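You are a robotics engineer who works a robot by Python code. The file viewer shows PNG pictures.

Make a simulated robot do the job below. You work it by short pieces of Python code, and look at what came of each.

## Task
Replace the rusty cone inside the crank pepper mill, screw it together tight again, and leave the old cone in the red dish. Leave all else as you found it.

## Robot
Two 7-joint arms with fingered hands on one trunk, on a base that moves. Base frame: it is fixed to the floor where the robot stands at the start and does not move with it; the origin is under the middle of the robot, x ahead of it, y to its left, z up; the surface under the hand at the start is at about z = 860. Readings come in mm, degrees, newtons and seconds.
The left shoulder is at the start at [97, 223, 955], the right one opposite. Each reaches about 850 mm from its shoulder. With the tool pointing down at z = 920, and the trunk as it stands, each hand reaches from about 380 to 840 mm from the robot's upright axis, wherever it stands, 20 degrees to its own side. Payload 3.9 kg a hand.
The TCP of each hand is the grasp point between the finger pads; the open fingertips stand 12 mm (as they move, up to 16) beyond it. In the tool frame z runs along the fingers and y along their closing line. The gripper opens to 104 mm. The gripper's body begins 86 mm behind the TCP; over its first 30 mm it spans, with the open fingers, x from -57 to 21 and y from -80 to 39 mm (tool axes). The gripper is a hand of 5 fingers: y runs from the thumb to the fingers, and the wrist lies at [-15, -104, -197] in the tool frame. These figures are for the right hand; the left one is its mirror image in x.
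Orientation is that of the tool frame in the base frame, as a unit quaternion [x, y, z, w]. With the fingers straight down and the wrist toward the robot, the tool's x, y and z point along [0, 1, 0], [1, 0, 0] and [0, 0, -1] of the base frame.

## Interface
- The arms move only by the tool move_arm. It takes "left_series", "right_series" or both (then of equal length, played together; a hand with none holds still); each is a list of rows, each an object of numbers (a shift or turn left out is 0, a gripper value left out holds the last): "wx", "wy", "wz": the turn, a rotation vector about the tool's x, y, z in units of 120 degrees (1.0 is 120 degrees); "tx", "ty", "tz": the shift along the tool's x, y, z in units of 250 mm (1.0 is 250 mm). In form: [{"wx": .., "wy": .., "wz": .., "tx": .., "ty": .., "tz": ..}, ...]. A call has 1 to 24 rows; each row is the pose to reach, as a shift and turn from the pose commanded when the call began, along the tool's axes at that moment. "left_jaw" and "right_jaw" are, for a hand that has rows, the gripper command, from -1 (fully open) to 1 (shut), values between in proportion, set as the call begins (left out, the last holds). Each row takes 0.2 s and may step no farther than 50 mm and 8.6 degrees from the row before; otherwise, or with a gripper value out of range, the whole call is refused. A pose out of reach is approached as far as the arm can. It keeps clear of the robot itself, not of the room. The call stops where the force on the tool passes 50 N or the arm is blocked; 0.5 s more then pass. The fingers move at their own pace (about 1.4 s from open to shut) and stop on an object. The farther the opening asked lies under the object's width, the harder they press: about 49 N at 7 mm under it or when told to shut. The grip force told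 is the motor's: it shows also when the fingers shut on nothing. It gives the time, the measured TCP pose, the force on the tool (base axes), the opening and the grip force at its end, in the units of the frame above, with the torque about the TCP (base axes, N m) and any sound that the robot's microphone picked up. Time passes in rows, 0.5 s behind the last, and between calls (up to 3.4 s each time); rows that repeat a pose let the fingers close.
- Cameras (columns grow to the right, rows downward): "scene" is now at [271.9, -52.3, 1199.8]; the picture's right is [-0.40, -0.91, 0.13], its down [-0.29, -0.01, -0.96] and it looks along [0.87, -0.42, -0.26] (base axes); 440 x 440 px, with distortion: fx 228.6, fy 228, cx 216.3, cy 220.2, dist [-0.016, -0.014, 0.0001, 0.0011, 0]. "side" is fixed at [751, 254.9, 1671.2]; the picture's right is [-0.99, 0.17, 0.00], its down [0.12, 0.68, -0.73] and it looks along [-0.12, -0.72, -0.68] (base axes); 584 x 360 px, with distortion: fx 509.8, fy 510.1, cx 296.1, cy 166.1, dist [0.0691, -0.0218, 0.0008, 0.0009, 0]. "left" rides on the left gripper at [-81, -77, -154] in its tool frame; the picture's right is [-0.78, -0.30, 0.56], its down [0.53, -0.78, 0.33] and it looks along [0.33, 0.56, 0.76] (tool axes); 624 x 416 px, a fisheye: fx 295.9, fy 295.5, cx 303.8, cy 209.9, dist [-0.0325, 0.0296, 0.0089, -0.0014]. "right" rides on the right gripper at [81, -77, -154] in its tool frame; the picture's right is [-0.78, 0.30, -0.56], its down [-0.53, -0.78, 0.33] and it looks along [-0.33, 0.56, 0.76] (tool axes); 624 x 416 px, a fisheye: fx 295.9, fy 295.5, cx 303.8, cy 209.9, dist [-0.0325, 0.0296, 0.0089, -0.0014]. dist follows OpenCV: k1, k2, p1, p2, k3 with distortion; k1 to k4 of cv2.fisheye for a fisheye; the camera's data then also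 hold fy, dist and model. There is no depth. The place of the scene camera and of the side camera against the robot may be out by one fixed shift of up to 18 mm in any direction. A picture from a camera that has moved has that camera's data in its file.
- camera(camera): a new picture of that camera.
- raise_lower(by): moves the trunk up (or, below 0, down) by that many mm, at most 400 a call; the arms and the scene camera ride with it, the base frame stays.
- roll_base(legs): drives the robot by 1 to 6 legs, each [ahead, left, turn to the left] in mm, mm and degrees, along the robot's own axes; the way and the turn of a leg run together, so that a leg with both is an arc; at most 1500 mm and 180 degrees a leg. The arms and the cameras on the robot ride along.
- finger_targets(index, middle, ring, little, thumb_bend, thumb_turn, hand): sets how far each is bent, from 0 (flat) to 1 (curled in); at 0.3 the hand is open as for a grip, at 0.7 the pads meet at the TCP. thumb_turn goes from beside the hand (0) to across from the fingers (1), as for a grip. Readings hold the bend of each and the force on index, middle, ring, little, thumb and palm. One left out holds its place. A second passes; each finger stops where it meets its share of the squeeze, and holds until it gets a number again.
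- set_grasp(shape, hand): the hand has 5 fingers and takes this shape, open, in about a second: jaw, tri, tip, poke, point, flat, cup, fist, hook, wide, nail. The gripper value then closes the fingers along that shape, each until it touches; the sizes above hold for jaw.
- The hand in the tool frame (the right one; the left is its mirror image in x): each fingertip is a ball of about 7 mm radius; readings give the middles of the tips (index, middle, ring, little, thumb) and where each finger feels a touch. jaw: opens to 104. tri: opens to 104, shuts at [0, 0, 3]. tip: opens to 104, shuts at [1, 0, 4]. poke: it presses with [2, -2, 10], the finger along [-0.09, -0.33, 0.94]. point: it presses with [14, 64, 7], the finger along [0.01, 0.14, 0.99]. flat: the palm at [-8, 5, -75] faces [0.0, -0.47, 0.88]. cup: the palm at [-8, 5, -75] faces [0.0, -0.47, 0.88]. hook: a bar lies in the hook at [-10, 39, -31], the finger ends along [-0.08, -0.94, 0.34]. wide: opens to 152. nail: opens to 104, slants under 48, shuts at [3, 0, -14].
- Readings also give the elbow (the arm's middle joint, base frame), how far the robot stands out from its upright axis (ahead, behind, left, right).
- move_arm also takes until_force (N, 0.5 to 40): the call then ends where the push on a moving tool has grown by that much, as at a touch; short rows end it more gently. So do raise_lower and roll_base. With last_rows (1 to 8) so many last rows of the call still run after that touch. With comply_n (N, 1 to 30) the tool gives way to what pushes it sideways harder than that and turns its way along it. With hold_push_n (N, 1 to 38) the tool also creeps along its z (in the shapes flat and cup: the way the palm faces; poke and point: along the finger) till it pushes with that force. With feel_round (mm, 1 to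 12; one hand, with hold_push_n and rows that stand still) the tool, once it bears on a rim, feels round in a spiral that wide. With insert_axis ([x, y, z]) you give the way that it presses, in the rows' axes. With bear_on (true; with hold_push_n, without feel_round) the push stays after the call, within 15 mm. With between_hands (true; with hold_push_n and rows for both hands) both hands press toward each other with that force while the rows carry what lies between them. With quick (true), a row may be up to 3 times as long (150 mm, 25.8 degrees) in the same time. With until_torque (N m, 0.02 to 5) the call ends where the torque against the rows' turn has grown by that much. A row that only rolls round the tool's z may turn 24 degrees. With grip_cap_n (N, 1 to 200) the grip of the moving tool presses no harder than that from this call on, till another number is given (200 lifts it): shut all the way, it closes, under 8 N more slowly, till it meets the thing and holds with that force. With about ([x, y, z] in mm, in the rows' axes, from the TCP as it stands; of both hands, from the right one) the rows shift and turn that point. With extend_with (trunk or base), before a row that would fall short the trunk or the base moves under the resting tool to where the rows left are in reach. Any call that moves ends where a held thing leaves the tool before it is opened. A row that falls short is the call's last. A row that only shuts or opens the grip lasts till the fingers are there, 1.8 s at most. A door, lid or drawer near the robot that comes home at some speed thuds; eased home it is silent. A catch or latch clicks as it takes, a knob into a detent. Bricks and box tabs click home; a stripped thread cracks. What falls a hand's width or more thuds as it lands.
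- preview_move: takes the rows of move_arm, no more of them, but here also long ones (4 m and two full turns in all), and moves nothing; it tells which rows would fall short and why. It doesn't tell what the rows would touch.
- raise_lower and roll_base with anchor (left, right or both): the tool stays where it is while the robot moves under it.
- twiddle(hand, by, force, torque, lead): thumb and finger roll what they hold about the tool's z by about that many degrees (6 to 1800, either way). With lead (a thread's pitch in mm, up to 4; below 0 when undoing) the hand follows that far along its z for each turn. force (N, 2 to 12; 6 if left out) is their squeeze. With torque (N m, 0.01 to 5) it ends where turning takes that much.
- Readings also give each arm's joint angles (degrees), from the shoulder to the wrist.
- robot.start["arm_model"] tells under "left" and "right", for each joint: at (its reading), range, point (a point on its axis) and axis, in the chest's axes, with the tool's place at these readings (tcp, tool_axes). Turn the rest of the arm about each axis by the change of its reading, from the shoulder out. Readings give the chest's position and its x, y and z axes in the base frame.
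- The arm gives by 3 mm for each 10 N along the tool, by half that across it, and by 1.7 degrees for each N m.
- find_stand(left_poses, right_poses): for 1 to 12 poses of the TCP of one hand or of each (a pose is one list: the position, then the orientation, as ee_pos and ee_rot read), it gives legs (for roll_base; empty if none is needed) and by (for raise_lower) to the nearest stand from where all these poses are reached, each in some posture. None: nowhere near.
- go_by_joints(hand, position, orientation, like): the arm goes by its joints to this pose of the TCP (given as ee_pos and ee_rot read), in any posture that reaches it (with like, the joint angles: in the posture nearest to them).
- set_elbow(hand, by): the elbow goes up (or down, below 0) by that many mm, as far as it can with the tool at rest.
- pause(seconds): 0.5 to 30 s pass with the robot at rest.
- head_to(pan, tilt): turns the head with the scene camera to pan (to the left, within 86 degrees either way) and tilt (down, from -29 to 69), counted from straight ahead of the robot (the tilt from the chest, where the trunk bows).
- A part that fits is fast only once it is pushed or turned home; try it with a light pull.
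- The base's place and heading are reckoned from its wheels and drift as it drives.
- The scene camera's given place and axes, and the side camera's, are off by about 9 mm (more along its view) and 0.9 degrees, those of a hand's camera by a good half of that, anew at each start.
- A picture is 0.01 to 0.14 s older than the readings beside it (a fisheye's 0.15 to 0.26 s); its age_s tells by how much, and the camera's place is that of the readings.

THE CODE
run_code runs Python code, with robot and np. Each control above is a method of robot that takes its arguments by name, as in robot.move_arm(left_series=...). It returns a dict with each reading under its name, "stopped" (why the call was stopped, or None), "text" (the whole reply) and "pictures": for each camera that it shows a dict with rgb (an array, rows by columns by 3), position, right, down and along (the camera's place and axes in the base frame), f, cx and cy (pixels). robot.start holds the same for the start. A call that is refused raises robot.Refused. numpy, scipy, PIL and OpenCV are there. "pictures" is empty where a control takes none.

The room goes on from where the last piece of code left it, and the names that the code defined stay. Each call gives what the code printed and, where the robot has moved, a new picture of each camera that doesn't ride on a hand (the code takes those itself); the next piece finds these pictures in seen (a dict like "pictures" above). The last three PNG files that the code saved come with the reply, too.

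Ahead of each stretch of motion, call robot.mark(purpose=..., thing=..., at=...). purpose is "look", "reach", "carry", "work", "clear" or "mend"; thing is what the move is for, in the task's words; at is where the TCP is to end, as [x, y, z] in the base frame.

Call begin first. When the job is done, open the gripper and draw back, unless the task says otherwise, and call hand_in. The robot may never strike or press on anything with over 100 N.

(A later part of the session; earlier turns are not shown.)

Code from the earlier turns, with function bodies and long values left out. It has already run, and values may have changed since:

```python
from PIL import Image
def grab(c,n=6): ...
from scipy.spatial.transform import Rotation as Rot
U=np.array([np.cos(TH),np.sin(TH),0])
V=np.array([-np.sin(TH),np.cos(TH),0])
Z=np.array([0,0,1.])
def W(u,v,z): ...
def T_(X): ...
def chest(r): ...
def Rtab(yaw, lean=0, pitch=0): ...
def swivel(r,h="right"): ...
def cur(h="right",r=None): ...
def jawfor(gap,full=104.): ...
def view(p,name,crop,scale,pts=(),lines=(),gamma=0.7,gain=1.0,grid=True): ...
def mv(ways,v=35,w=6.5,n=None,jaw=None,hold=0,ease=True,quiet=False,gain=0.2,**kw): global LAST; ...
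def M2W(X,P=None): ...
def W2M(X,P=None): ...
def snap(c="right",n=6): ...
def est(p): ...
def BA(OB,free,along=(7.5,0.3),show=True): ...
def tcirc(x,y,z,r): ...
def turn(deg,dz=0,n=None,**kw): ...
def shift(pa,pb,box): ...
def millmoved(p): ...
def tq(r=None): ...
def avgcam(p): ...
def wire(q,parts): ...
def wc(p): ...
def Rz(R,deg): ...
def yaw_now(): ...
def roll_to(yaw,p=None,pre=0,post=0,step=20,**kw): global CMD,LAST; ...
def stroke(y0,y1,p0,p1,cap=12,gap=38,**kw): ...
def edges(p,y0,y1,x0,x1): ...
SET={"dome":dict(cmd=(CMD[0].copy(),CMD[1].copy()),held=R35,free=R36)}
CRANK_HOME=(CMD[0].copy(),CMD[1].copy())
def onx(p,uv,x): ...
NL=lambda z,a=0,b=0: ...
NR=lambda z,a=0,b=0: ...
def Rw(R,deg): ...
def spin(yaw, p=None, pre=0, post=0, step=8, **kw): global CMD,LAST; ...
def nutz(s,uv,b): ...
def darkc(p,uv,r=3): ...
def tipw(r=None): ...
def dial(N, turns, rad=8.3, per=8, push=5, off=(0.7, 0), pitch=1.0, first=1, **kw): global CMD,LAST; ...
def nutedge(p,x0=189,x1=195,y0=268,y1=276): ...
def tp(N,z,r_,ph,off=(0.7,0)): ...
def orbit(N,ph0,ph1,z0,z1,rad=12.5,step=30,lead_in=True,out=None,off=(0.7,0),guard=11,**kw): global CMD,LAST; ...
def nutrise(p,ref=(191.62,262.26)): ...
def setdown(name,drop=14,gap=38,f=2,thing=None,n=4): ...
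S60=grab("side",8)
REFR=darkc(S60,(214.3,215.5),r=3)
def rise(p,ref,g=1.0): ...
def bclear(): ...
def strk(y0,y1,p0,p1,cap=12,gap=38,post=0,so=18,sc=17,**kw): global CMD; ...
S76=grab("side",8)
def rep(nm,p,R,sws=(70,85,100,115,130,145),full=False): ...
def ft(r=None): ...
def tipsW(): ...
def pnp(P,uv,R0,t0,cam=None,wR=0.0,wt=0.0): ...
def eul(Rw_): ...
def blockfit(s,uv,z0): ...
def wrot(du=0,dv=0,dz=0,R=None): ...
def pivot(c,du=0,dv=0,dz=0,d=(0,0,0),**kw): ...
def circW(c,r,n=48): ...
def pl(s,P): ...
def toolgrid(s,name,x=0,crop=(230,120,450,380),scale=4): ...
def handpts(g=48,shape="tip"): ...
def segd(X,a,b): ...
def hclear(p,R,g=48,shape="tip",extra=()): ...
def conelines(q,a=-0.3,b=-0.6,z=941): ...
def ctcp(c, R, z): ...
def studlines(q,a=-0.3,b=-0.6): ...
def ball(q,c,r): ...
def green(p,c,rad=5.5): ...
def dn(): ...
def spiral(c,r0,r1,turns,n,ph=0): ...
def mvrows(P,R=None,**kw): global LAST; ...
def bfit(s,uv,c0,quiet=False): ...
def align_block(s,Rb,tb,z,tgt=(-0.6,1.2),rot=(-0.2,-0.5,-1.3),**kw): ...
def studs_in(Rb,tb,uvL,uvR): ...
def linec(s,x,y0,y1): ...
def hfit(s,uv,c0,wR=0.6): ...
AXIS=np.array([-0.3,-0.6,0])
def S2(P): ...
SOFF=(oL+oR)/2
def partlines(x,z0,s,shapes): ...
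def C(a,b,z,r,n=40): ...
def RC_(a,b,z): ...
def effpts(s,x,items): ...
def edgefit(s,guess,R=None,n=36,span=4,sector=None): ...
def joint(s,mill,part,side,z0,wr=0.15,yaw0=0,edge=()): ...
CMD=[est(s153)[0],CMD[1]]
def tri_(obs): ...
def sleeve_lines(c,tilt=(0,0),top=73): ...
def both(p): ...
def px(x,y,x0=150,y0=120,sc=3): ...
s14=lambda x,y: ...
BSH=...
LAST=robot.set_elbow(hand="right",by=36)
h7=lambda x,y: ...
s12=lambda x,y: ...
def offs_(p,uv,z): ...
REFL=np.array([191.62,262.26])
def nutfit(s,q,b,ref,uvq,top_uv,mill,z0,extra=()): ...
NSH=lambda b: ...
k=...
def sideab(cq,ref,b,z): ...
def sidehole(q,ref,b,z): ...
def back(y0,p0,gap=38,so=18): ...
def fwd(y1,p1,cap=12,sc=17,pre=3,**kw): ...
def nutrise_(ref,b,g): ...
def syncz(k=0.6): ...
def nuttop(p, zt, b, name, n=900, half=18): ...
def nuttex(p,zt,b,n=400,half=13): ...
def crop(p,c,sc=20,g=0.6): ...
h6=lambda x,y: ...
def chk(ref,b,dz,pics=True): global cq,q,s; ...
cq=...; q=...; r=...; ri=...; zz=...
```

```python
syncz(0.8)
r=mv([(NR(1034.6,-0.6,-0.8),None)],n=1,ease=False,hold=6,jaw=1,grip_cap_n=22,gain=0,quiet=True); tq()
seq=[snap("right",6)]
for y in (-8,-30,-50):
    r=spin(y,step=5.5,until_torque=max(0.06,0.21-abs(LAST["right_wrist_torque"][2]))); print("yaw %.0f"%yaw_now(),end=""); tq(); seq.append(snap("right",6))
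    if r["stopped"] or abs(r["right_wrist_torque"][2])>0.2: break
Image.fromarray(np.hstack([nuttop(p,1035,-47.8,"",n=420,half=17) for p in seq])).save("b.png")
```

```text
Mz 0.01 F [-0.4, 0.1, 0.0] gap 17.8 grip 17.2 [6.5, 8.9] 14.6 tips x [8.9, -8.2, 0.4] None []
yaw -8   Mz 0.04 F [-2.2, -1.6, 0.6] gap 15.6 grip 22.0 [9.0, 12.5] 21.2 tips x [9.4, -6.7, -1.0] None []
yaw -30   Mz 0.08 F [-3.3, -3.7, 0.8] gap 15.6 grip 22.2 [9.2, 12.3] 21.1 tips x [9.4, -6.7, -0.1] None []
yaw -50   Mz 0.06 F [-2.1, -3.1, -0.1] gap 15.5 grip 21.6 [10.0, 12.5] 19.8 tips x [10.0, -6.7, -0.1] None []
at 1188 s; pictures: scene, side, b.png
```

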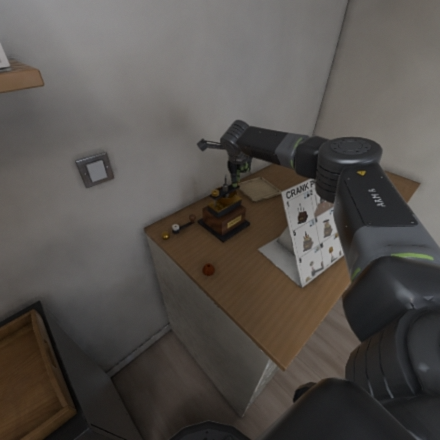

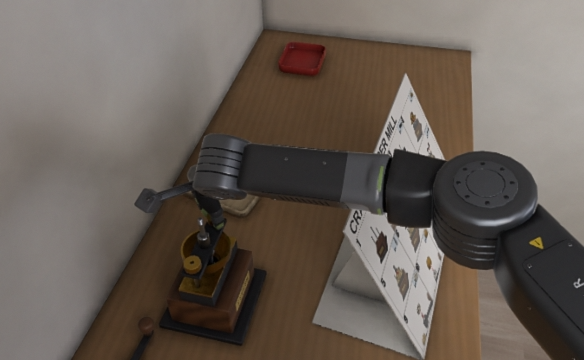

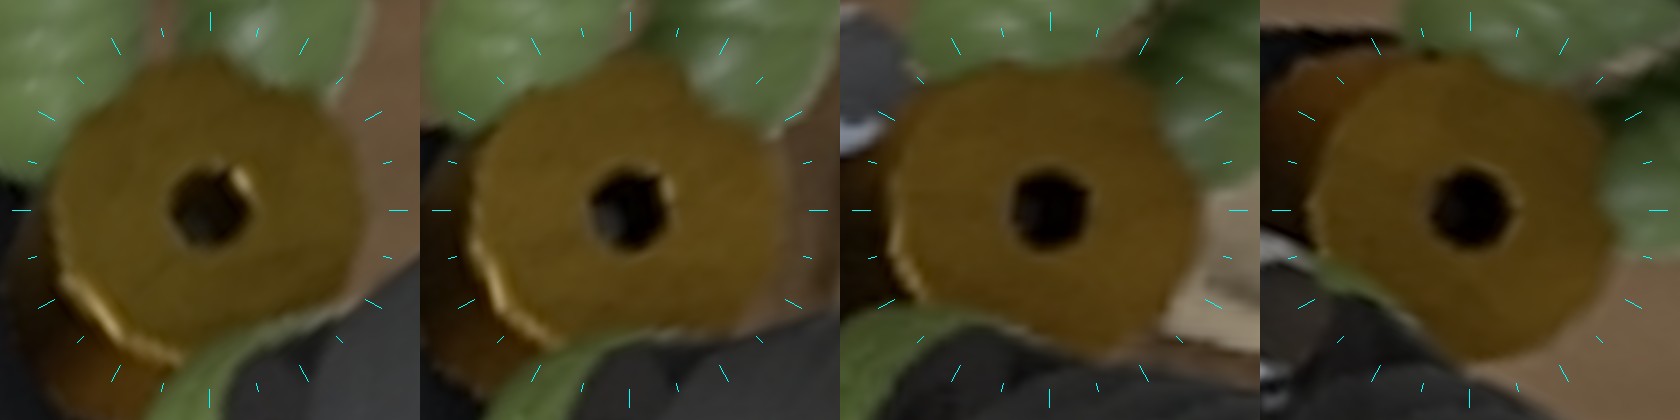

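```python
def snugR(cap=22,lim=0.21,ys=(-8,-30,-50)):
    global q,cq,ri,seq
    syncz(0.5)
    r=back(13,NR(1034.4,-0.9,-1.0)); q,cq,ri=nutrise_(REFR,-47.8,0); print("   open",W2M(cur()[0]),max(r["right_finger forces"]),"sw %.0f brd %.0f"%(swivel(r),bclear()),cq,ri)
    r=mv([(CMD[0],None)],n=1,ease=False,hold=5,jaw=1,grip_cap_n=cap,gain=0,quiet=True); tq()
    seq=[snap("right",6)]
    for y in ys:
        r=spin(y,step=5.5,until_torque=max(0.06,lim-abs(LAST["right_wrist_torque"][2]))); print("yaw %.0f"%yaw_now(),end=""); tq(); seq.append(snap("right",6))
        if r["stopped"] or abs(r["right_wrist_torque"][2])>lim-0.01: break
    Image.fromarray(np.hstack([nuttop(p,1035,-47.8,"",n=420,half=17) for p in seq])).save("b.png")
snugR()
```

```text
open [  -0.8  -48.9 1034.5] 0.1 sw 93 brd 103 [214.1 215.5] 0.08
   Mz 0.04 F [-0.8, 0.2, 0.5] gap 17.7 grip 15.4 [6.3, 6.1] 13.6 tips x [8.1, -10.7, 0.9] None []
yaw -8   Mz 0.04 F [-2.9, 2.1, 0.4] gap 16.2 grip 21.6 [9.8, 9.0] 21.1 tips x [8.7, -8.6, -1.2] None []
yaw -27   Mz 0.2 F [-0.6, 0.5, -0.4] gap 16.6 grip 22.1 [16.8, 11.9] 22.2 tips x [9.9, -9.5, -4.4] stopped in row 4 (right hand): the torque grew by the amount asked; the commanded pose is now the measured one []
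at 1196 s; pictures: scene, side, b.png
```

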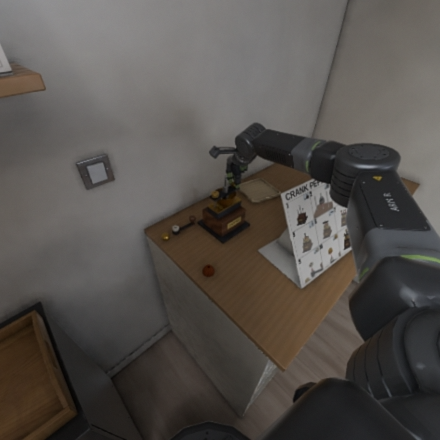

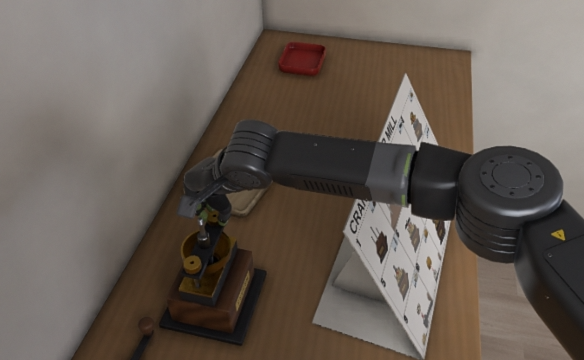

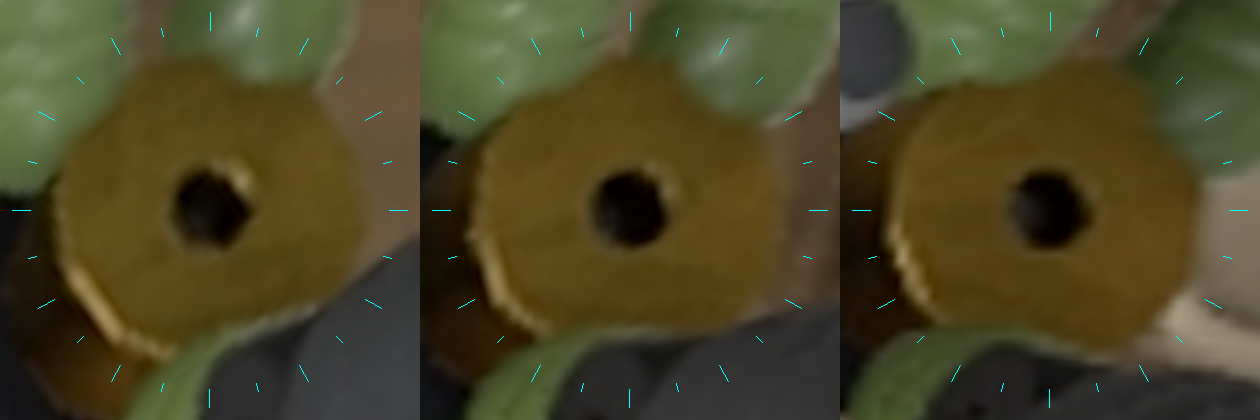

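```python
seq=[seq[-1]]
for i in range(2):
    r=spin(yaw_now()-8,step=4,until_torque=0.08); print("yaw %.0f"%yaw_now(),end=""); tq(); seq.append(snap("right",6))
    if r["stopped"] or abs(r["right_wrist_torque"][2])>0.235: break
Image.fromarray(np.hstack([nuttop(p,1035,-47.8,"",n=420,half=17) for p in seq])).save("b.png")
view(SET['crank']['free'],"a.png",(170,140,470,400),4,gamma=0.6)
view(SET['crank']['held'],"c.png",(170,140,470,400),4,gamma=0.6)
k='crank';print(T_(SET[k]['cmd'][0]),T_(est(SET[k]['held'])[0]),T_(est(SET[k]['free'])[0]),(SET[k]['cmd'][1].T@np.c_[U,V,Z]).round(3).tolist(),SET[k]['held']['tips'].tolist(),CRANK_HOME)
```

```text
yaw -35   Mz 0.08 F [13.9, -0.9, 0.6] gap 10.8 grip 22.1 [0.0, 10.7] 0.0 tips x [7.8, -8.3, 10.8] None []
yaw -43   Mz 0.13 F [14.0, -2.0, 0.2] gap 5.9 grip 22.0 [0.0, 11.6] 0.0 tips x [8.9, -12.1, 12.2] None []
Traceback (most recent call last):
  File "code328", line 5, in <module>
    Image.fromarray(np.hstack([nuttop(p,1035,-47.8,"",n=420,half=17) for p in seq])).save("b.png")
                               ~~~~~~^^^^^^^^^^^^^^^^^^^^^^^^^^^^^^^
  File "code306", line 6, in nuttop
    p_,R_=est(p); uv0=proj(CT,(M2W(AXIS+[0,b,zt])-p_)@R_); uv=darkc(p,uv0,r=7)
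                                                              ~~~~~^^^^^^^^^^^
  File "code112", line 4, in darkc
    X,Y=np.meshgrid(np.arange(int(round(x))-r-1,int(round(x))+r+2),np.arange(int(round(y))-r-1,int(round(y))+r+2)); d=np.hypot(X-x,Y-y); A=a[Y,X]
                                  ~~~~~^^^
ValueError: cannot convert float NaN to integer
at 1198 s; pictures: scene, side
```

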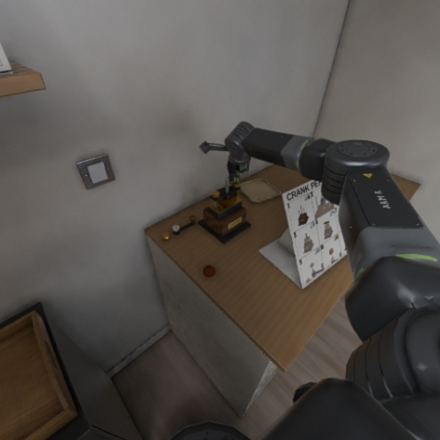

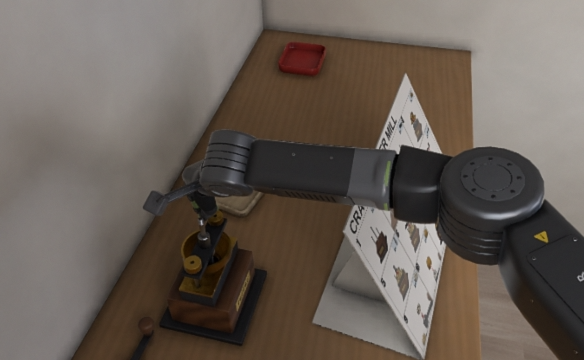

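```python
robot.mark(purpose="mend",thing="right thumb nut",at=CMD[0].tolist())
sX=snap("right",3); qX=grab("side",3)
r=mv([(CMD[0],None)],n=1,ease=False,hold=3,jaw=jawfor(38),gain=0); print(LAST["right_fingertips"])
s=snap("right",6); q=grab("side",8)
view(sX,"c.png",(200,170,400,340),5,gamma=0.6)
view(s,"a.png",(200,170,400,340),5,gamma=0.6)
c_=(150,190,280,355)
Image.fromarray(np.hstack([crop(p,c_,4,0.6) for p in (S60,qX,q)])).save("b.png")
print(W2M(est(s)[0]),W2M(CMD[0]))
```

```text
t 1200.8 stop: None | tcp [ 467.6 -286.  1035.6] F [0.4 0.1 0. ] M [0.0, 0.0, -0.01] gap 38.1 grip 0.1 ff [0.1, 0.0, 0.0, 0.1, 0.0, 0.0]
   q [92.7, 51.2, -102.3, 54.0, 67.3, -57.8, 48.6] sw 80 board 119 elbow [  88.8 -173.1 1273. ] chestz 1263.6
   >> right joints allow a turn about the tool's z of: [50.0, -50.0]
[[9.3, 26.3, 3.6], [-8.8, 25.7, 4.1], [-24.9, -7.6, -54.8], [-35.9, -7.9, -61.9], [0.0, -26.3, 2.7]]
[   5.9  -46.5 1035.3] [  -0.9  -48.8 1034.4]
at 1201 s; pictures: scene, side, c.png, a.png, b.png
```

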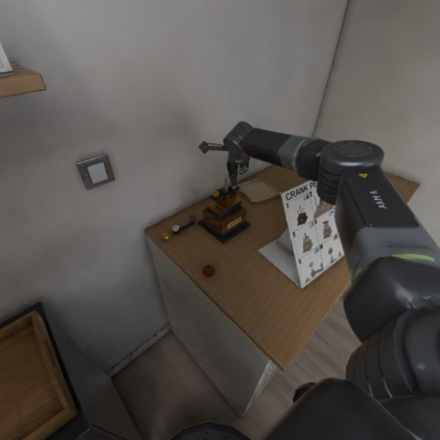

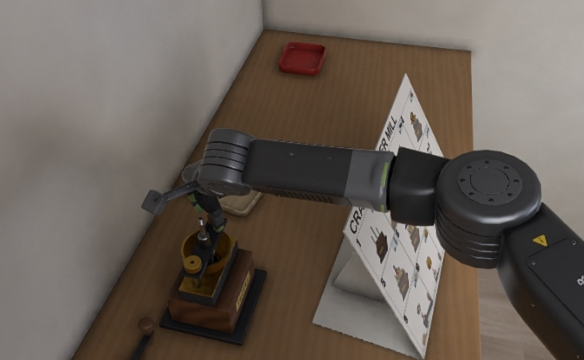

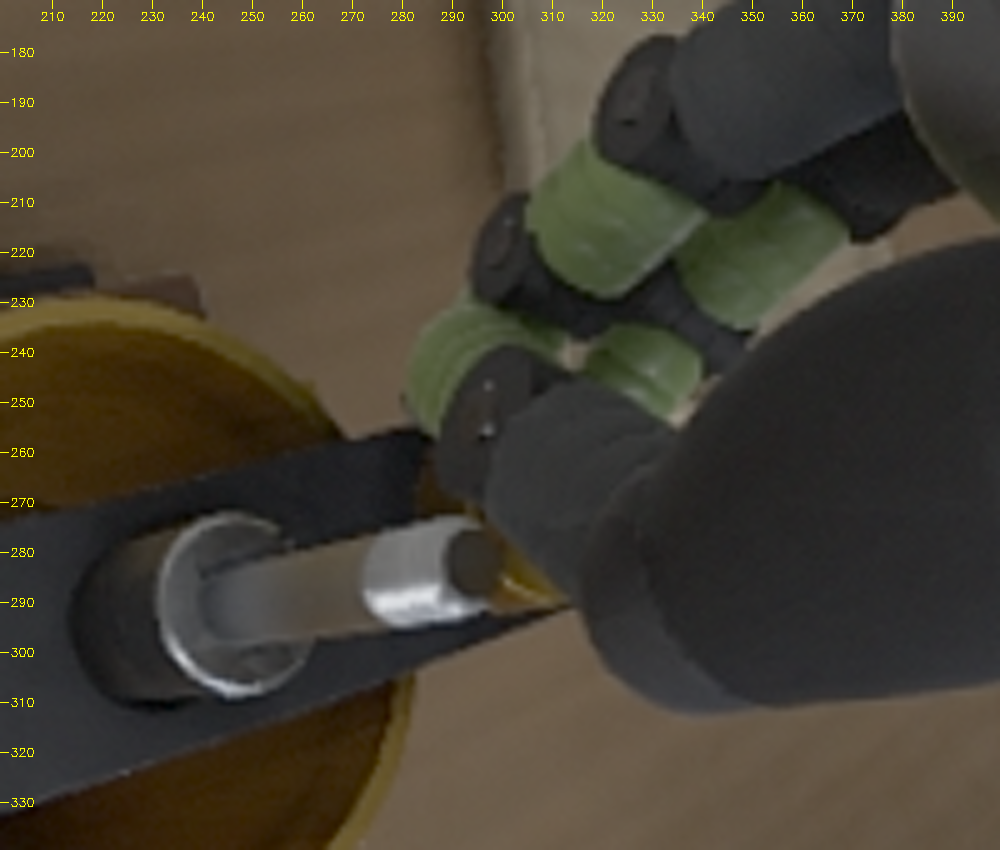

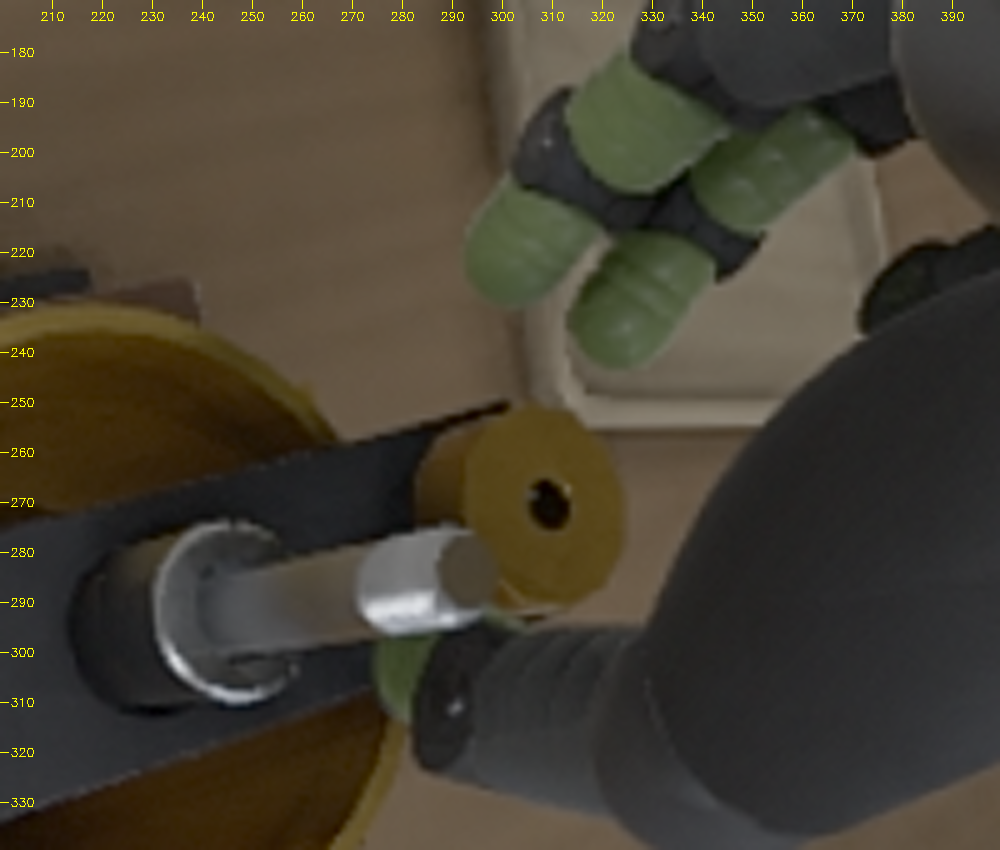

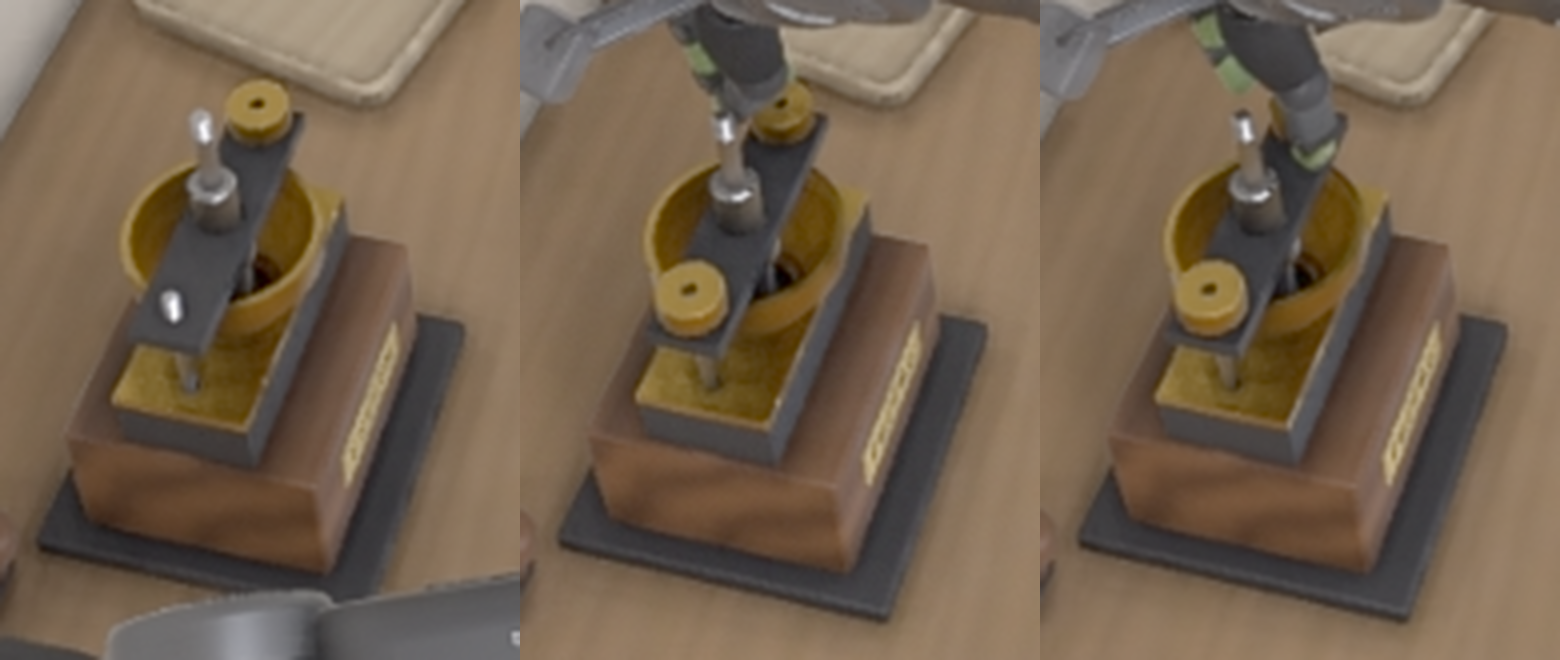

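```python
p_,R_=est(s); print(Rot.from_matrix(R_@CMD[1].T).as_rotvec(degrees=True)@np.c_[U,V,Z]); 
millmoved(q)
view(SET['crank']['free'],"a.png",(170,140,470,400),4,gamma=0.6)
view(SET['crank']['held'],"c.png",(170,140,470,400),4,gamma=0.6)
k='crank';print(T_(SET[k]['cmd'][0]),T_(est(SET[k]['held'])[0]),T_(est(SET[k]['free'])[0]),(SET[k]['cmd'][1].T@np.c_[U,V,Z]).round(3).tolist(),SET[k]['held']['tips'].tolist())
print(type(CRANK_HOME), CRANK_HOME.keys() if isinstance(CRANK_HOME,dict) else CRANK_HOME)
for k in ['R36','R37','R38','R39','R40','R41','R42','R43']:
    p=globals()[k]; p_,R_=est(p); y=R_[:,1]; print(k,round(p['t']),W2M(p_),'yaw %.0f'%np.degrees(np.arctan2(y@V,y@U)),'lean %.1f'%np.degrees(np.arcsin(R_[2,0])),'gap %.0f'%(p['tips'][0][1]-p['tips'][4][1]))
Image.fromarray(np.vstack([np.hstack([crop(globals()[k],(190,150,450,380),2,0.6) for k in ks]) for ks in (('R37','R38','R39'),('R40','R41','R42'))])).save("b.png")
```

```text
[ 0.1 -0.2  0.1]
mill shift px ([0.7300000190734863, -0.8299999833106995], 0.965) ([0.009999999776482582, -0.27000001072883606], 0.992)
[547.  -68.  875.7] [547.9 -70.  876.9] [546.9 -69.2 876.6] [[-0.0, 1.0, 0.0], [1.0, 0.0, 0.0], [0.0, 0.0, -1.0]] [[9.2, 13.2, 3.3], [-7.7, 13.2, 3.7], [-24.6, -4.2, -65.9], [-37.2, -5.2, -71.1], [0.5, -16.7, 2.9]]
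<class 'tuple'> (array([ 813.5, -272.8, 1057.5]), array([[ 0.6,  0.8,  0. ],
       [ 0.8, -0.6,  0. ],
       [ 0. ,  0. , -1. ]]))
R36 292 [ 88.6 209.8 871.7] yaw 0 lean 0.1 gap 59
R37 295 [  -1.8    1.3 1079.8] yaw -11 lean -0.2 gap 59
R38 298 [   0.2    0.3 1057.9] yaw -11 lean -0.2 gap 33
R39 299 [   0.2   -0.4 1072.2] yaw -11 lean -0.2 gap 31
R40 301 [   0.8   -0.4 1099.8] yaw -11 lean -0.2 gap 33
R41 305 [ 89.1 167.6 891.4] yaw -0 lean -0.1 gap 30
R42 307 [ 88.2 167.2 876.9] yaw -0 lean -0.4 gap 30
R43 310 [ 87.2 167.9 876.6] yaw -0 lean -0.3 gap 53
at 1201 s; pictures: a.png, c.png, b.png
```

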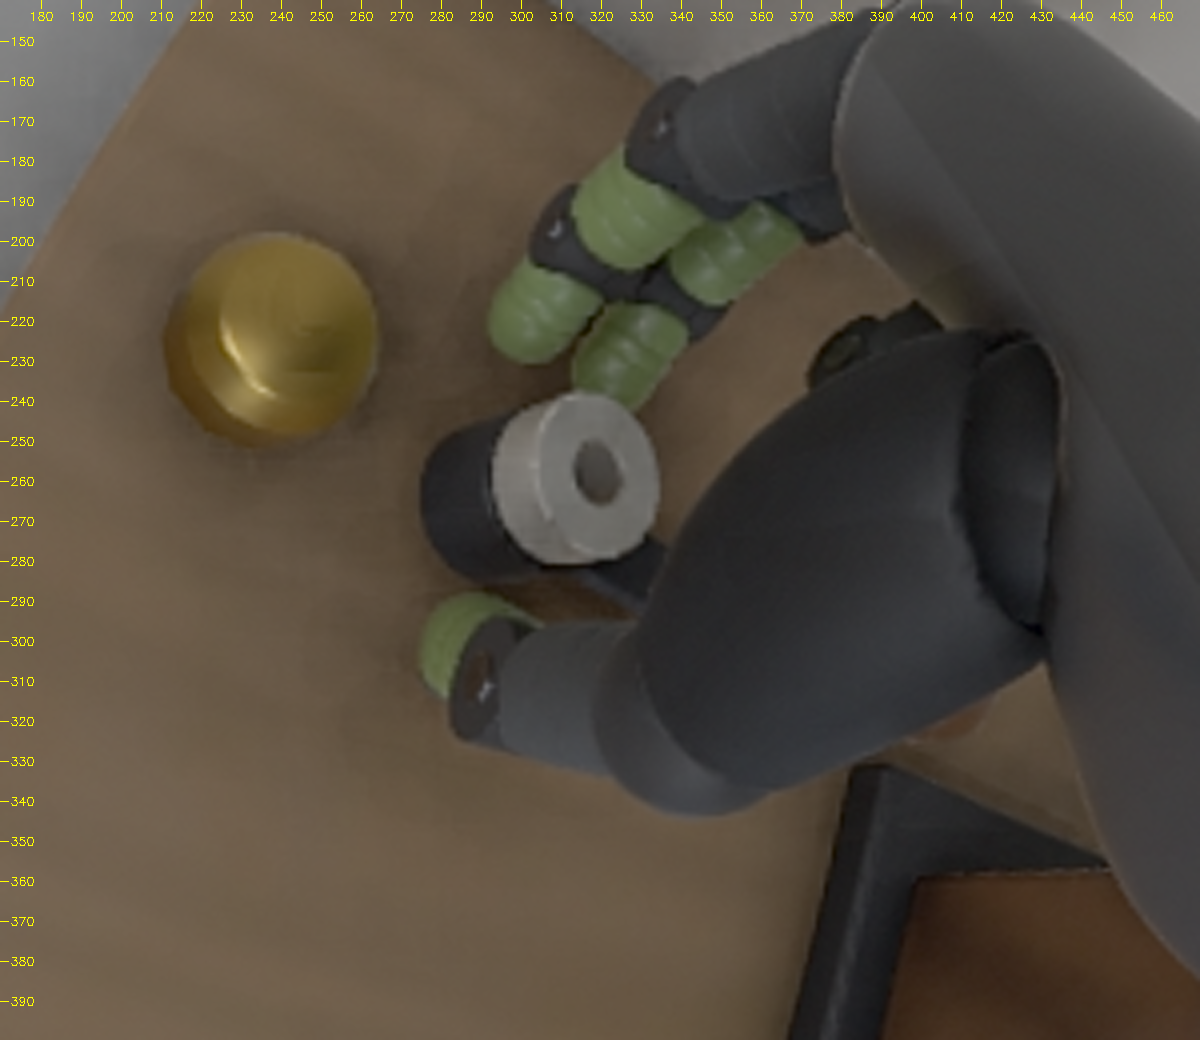

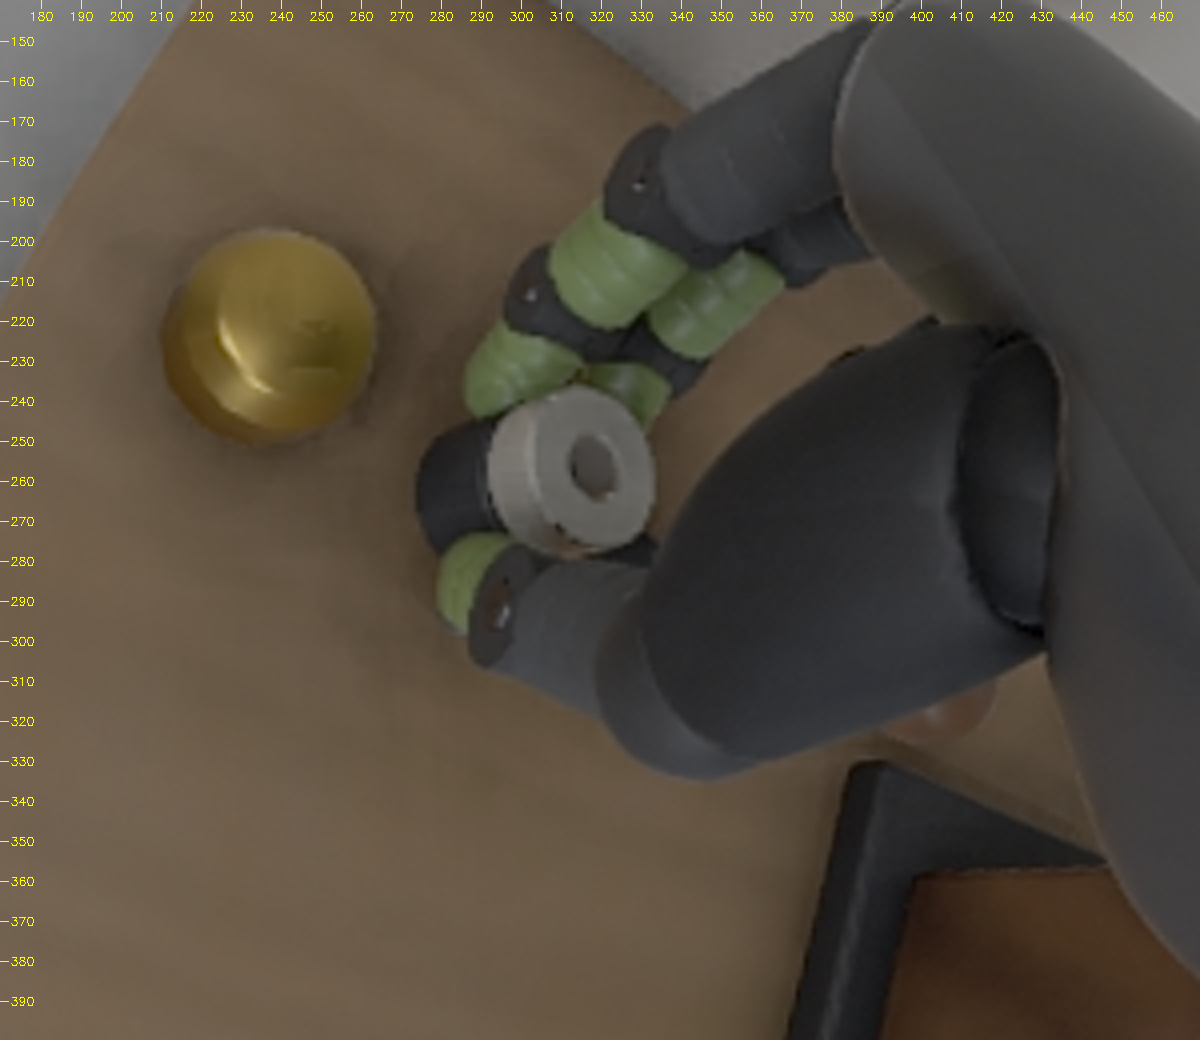

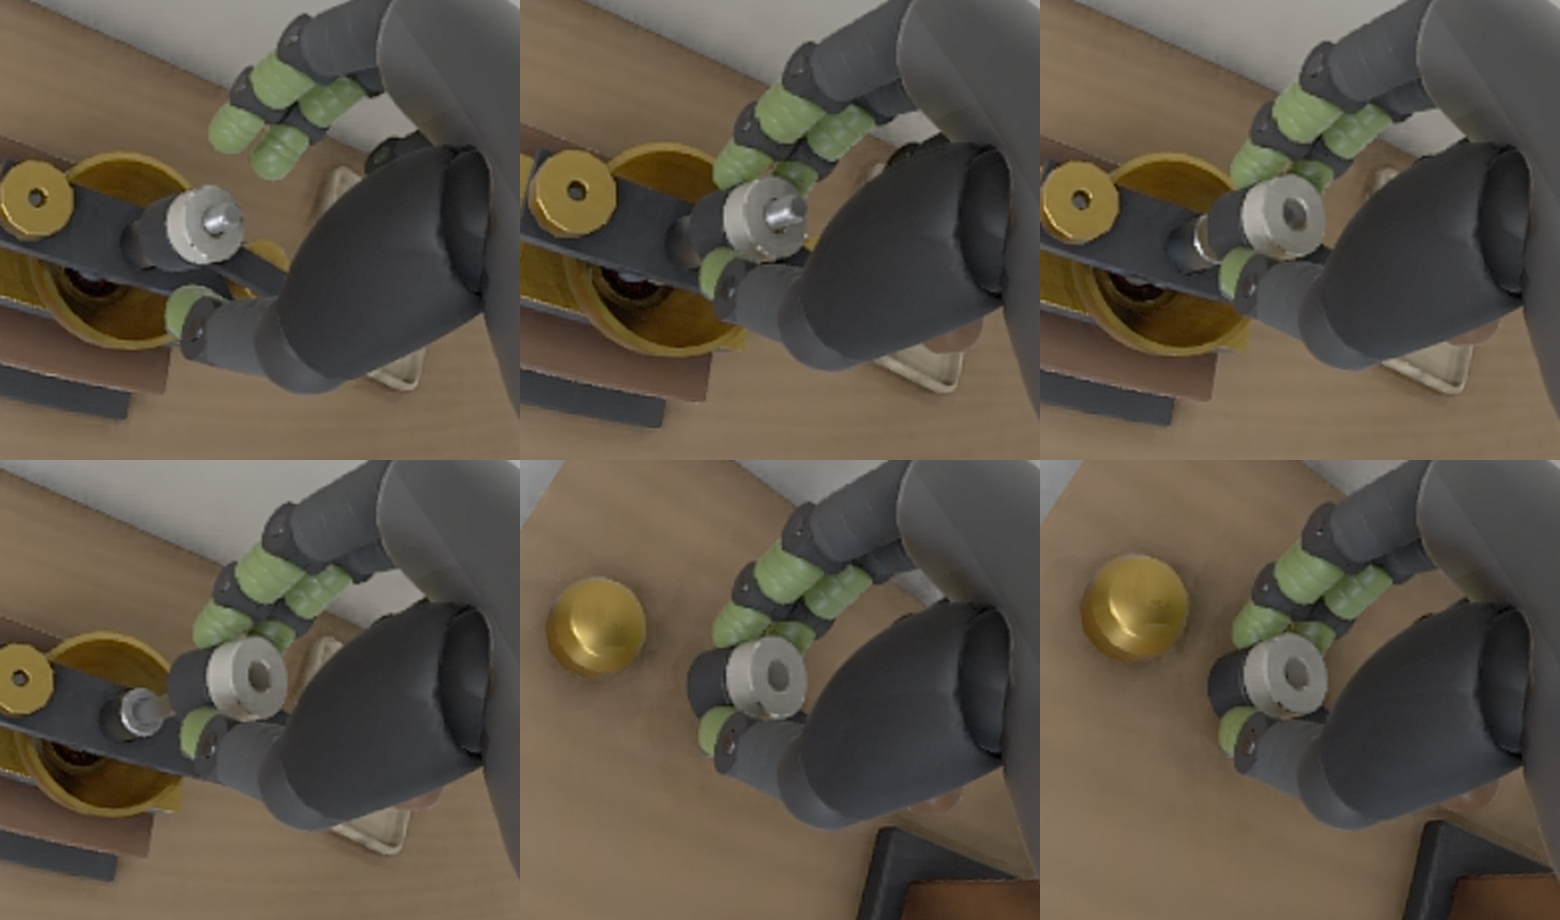

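```python
CMD[0]=0.75*est(s)[0]+0.25*CMD[0]
pc,Rc0=SET['crank']['cmd']; pc=W(547.2,-69.3,876.6)
cp,cR=chest(LAST); rep("crank",pc,Rc0,sws=(80,90,100,110)); rep("crank home",M2W([0,0,1057]),Rtab(0.7,-4),sws=(80,90,100,110))
robot.mark(purpose="clear",thing="right thumb nut",at=NR(1110).tolist())
r=mv([(CMD[0]+Z*25-U*2,None),(NR(1110,2,-2),Rtab(-30,-3))],v=28); assert r["stopped"] is None
robot.mark(purpose="reach",thing="crank",at=pc.tolist())
r=mv([(W(490,-190,1122),Rtab(-15,-1)),(W(535,-85,1075),Rtab(-3)),(W(546,-68,980),Rc0),(pc+Z*30,Rc0)],v=40,hold=2,jaw=jawfor(40))
s=snap("right",6); q=grab("side",12)
view(s,"a.png",(170,140,470,400),4,gamma=0.6)
L=[np.array([S2(M2W(AXIS+np.array(P_,float)+[0,0,1019.5])) for P_ in l_]) for l_ in BSH]
view(q,"b.png",(175,200,235,285),12,gamma=0.5,lines=L)
print(T_(est(s)[0]),T_(CMD[0]),sidehole(q,REFL,47.8,1035),sidehole(q,REFR,-47.8,1035),REFL,REFR)
```

```text
crank          604  | 135/ 39(j4) | 135/ 39(j4) | 136/ 39(j4) | 140/ 39(j4) 
crank home     568  | 130/ 41(j3) | 121/ 56(j4) | 111/ 56(j4) | 101/ 52(j6) 
t 1202.2 stop: None | tcp [ 460.6 -289.3 1109.5] F [0.1 0.5 0. ] M [0.01, 0.0, -0.02] gap 38.1 grip 0.0 ff [0.0, 0.0, 0.0, 0.0, 0.0, 0.1]
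   q [98.2, 55.8, -96.3, 55.8, 74.8, -60.0, 27.1] sw 88 board 165 elbow [  66.3 -186.7 1287.5] chestz 1263.6
   >> right joints allow a turn about the tool's z of: [70.0, -40.0]
t 1205.6 stop: None | tcp [546.4 -70.6 902.7] F [-0.4 -0.8 -0.7] M [-0.01, -0.02, 0.02] gap 39.1 grip 0.1 ff [0.1, 0.1, 0.0, 0.0, 0.0, 0.0]
   q [75.7, 34.2, -95.3, 47.7, 81.5, -35.4, 13.3] sw 82 board 129 elbow [ 153.3 -102.5 1196.4] chestz 1266.0
   >> right joints allow a turn about the tool's z of: [70.0, 0.0]
[546.  -70.4 903.3] [547.  -69.6 905.8] [191.8 261.8] [214.5 215.3] [191.6 262.3] [213.8 215.5]
at 1206 s; pictures: scene, side, a.png, b.png
```

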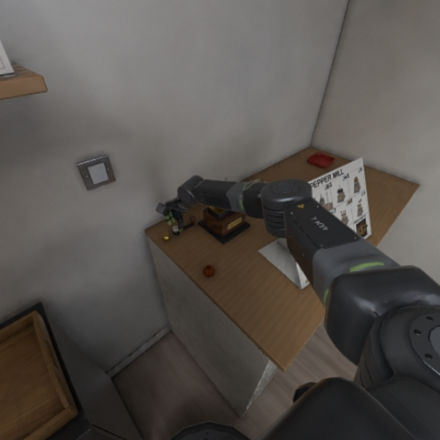

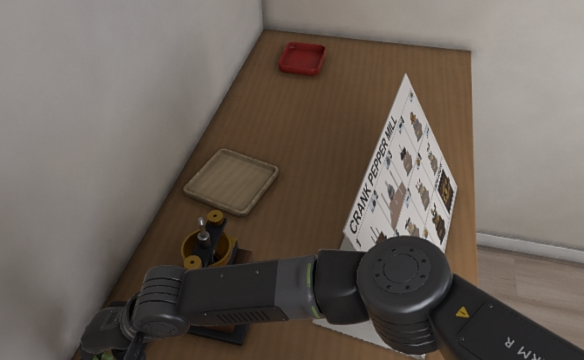

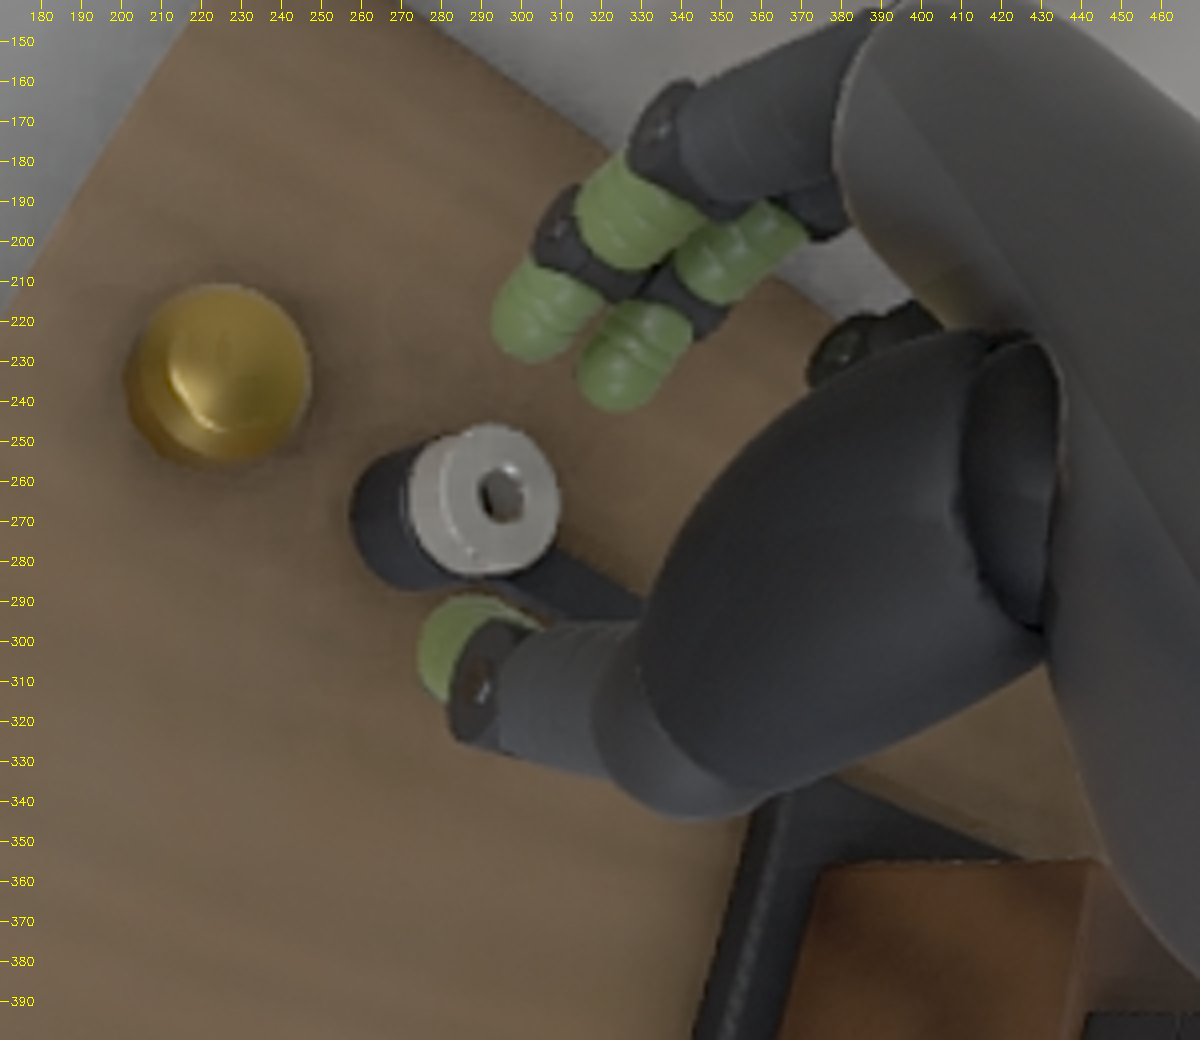

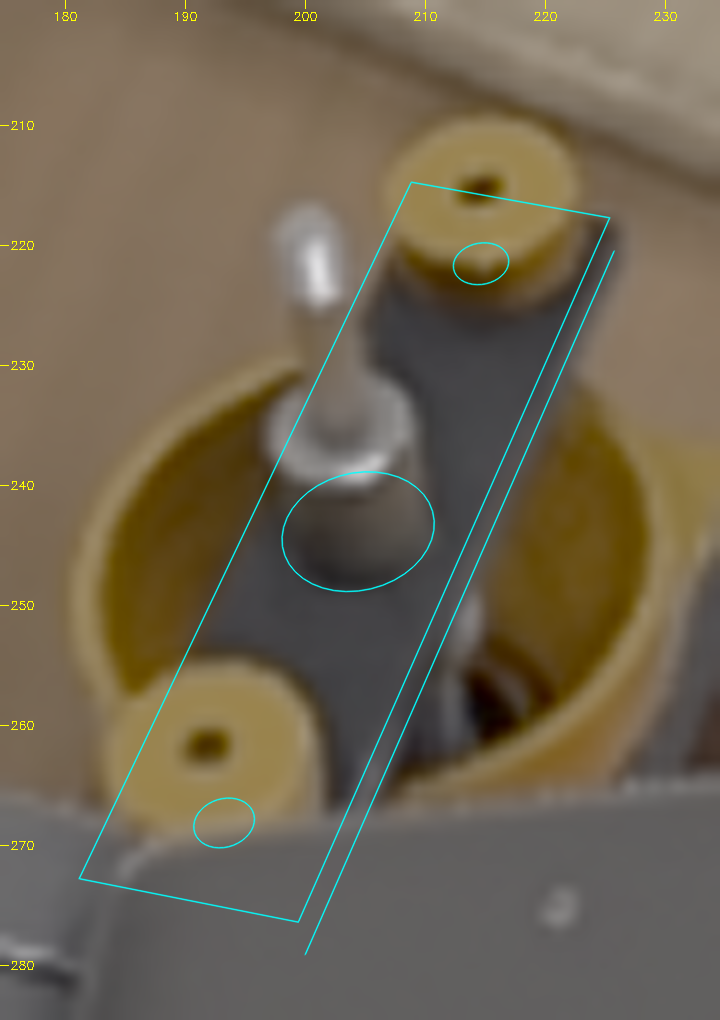

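```python
print(shift(S76,q,(193,212,207,228)),shift(S60,q,(193,212,207,228)),shift(S60,q,(204,206,224,222)))
J=np.c_[S2(M2W(AXIS+[1,0,1050]))-S2(M2W(AXIS+[0,0,1050])),S2(M2W(AXIS+[0,1,1050]))-S2(M2W(AXIS+[0,0,1050]))]
print(J,np.linalg.solve(J,[0.5,-0.3]))
h4=lambda x,y:px(x,y,170,140,4)
a0=offs_(SET['crank']['free'],h4(598,472),887); a1=offs_(s,h4(502,496),887); print(a0,a1,T_(est(s)[0])+a1,T_(est(SET['crank']['free'])[0])+a0)
b0=offs_(SET['crank']['free'],h4(272,338),875); b1=offs_(s,h4(218,374),875); print("dome",T_(est(s)[0])+b1,T_(est(SET['crank']['free'])[0])+b0)
```

```text
([0.47999998927116394, -0.07999999821186066], 0.919) ([0.5, -0.18000000715255737], 0.985) ([0.6200000047683716, -0.15000000596046448], 0.965)
[[-0.6 -0.2]
 [-0.1  0.5]] [-0.5 -0.7]
[ 1.1 -3.4 10.4] [  2.9  -3.3 -16.3] [548.9 -73.6 887. ] [548.  -72.6 887. ]
dome [547.4 -25.2 875. ] [545.3 -23.9 875. ]
at 1206 s; pictures: none, as the robot has not moved
```

```python
AXIS=AXIS+np.array([-0.6,-0.5,0]); SOFF=SOFF  # the mill itself moved
tg=W(547.0,-69.4,876.2); d=tg-est(s)[0]; print(d@np.c_[U,V,Z])
cm=0.5*(CMD[0]+d)+0.5*tg; cm[2]=CMD[0][2]+d[2]-0.8
r=mv([(cm,None)],n=6,ease=False,until_force=3,hold=1,gain=0)
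s=snap("right",6)
view(s,"a.png",(170,140,470,400),4,gamma=0.6)
print(T_(est(s)[0]),T_(CMD[0]))
```

```text
[  1.    1.  -27.1]
t 1207.2 stop: None | tcp [546.3 -71.2 878.1] F [-0.4  0.2  0.6] M [-0.01, -0.02, -0.01] gap 39.1 grip 0.1 ff [0.0, 0.0, 0.1, 0.0, 0.1, 0.1]
   q [72.6, 32.2, -94.1, 43.6, 82.4, -33.1, 10.6] sw 83 board 132 elbow [ 151.8  -94.3 1180.4] chestz 1266.0
   >> right joints allow a turn about the tool's z of: [0.0, 0.0]
[546.  -70.5 878.4] [547.5 -69.  877.9]
at 1207 s; pictures: scene, side, a.png
```

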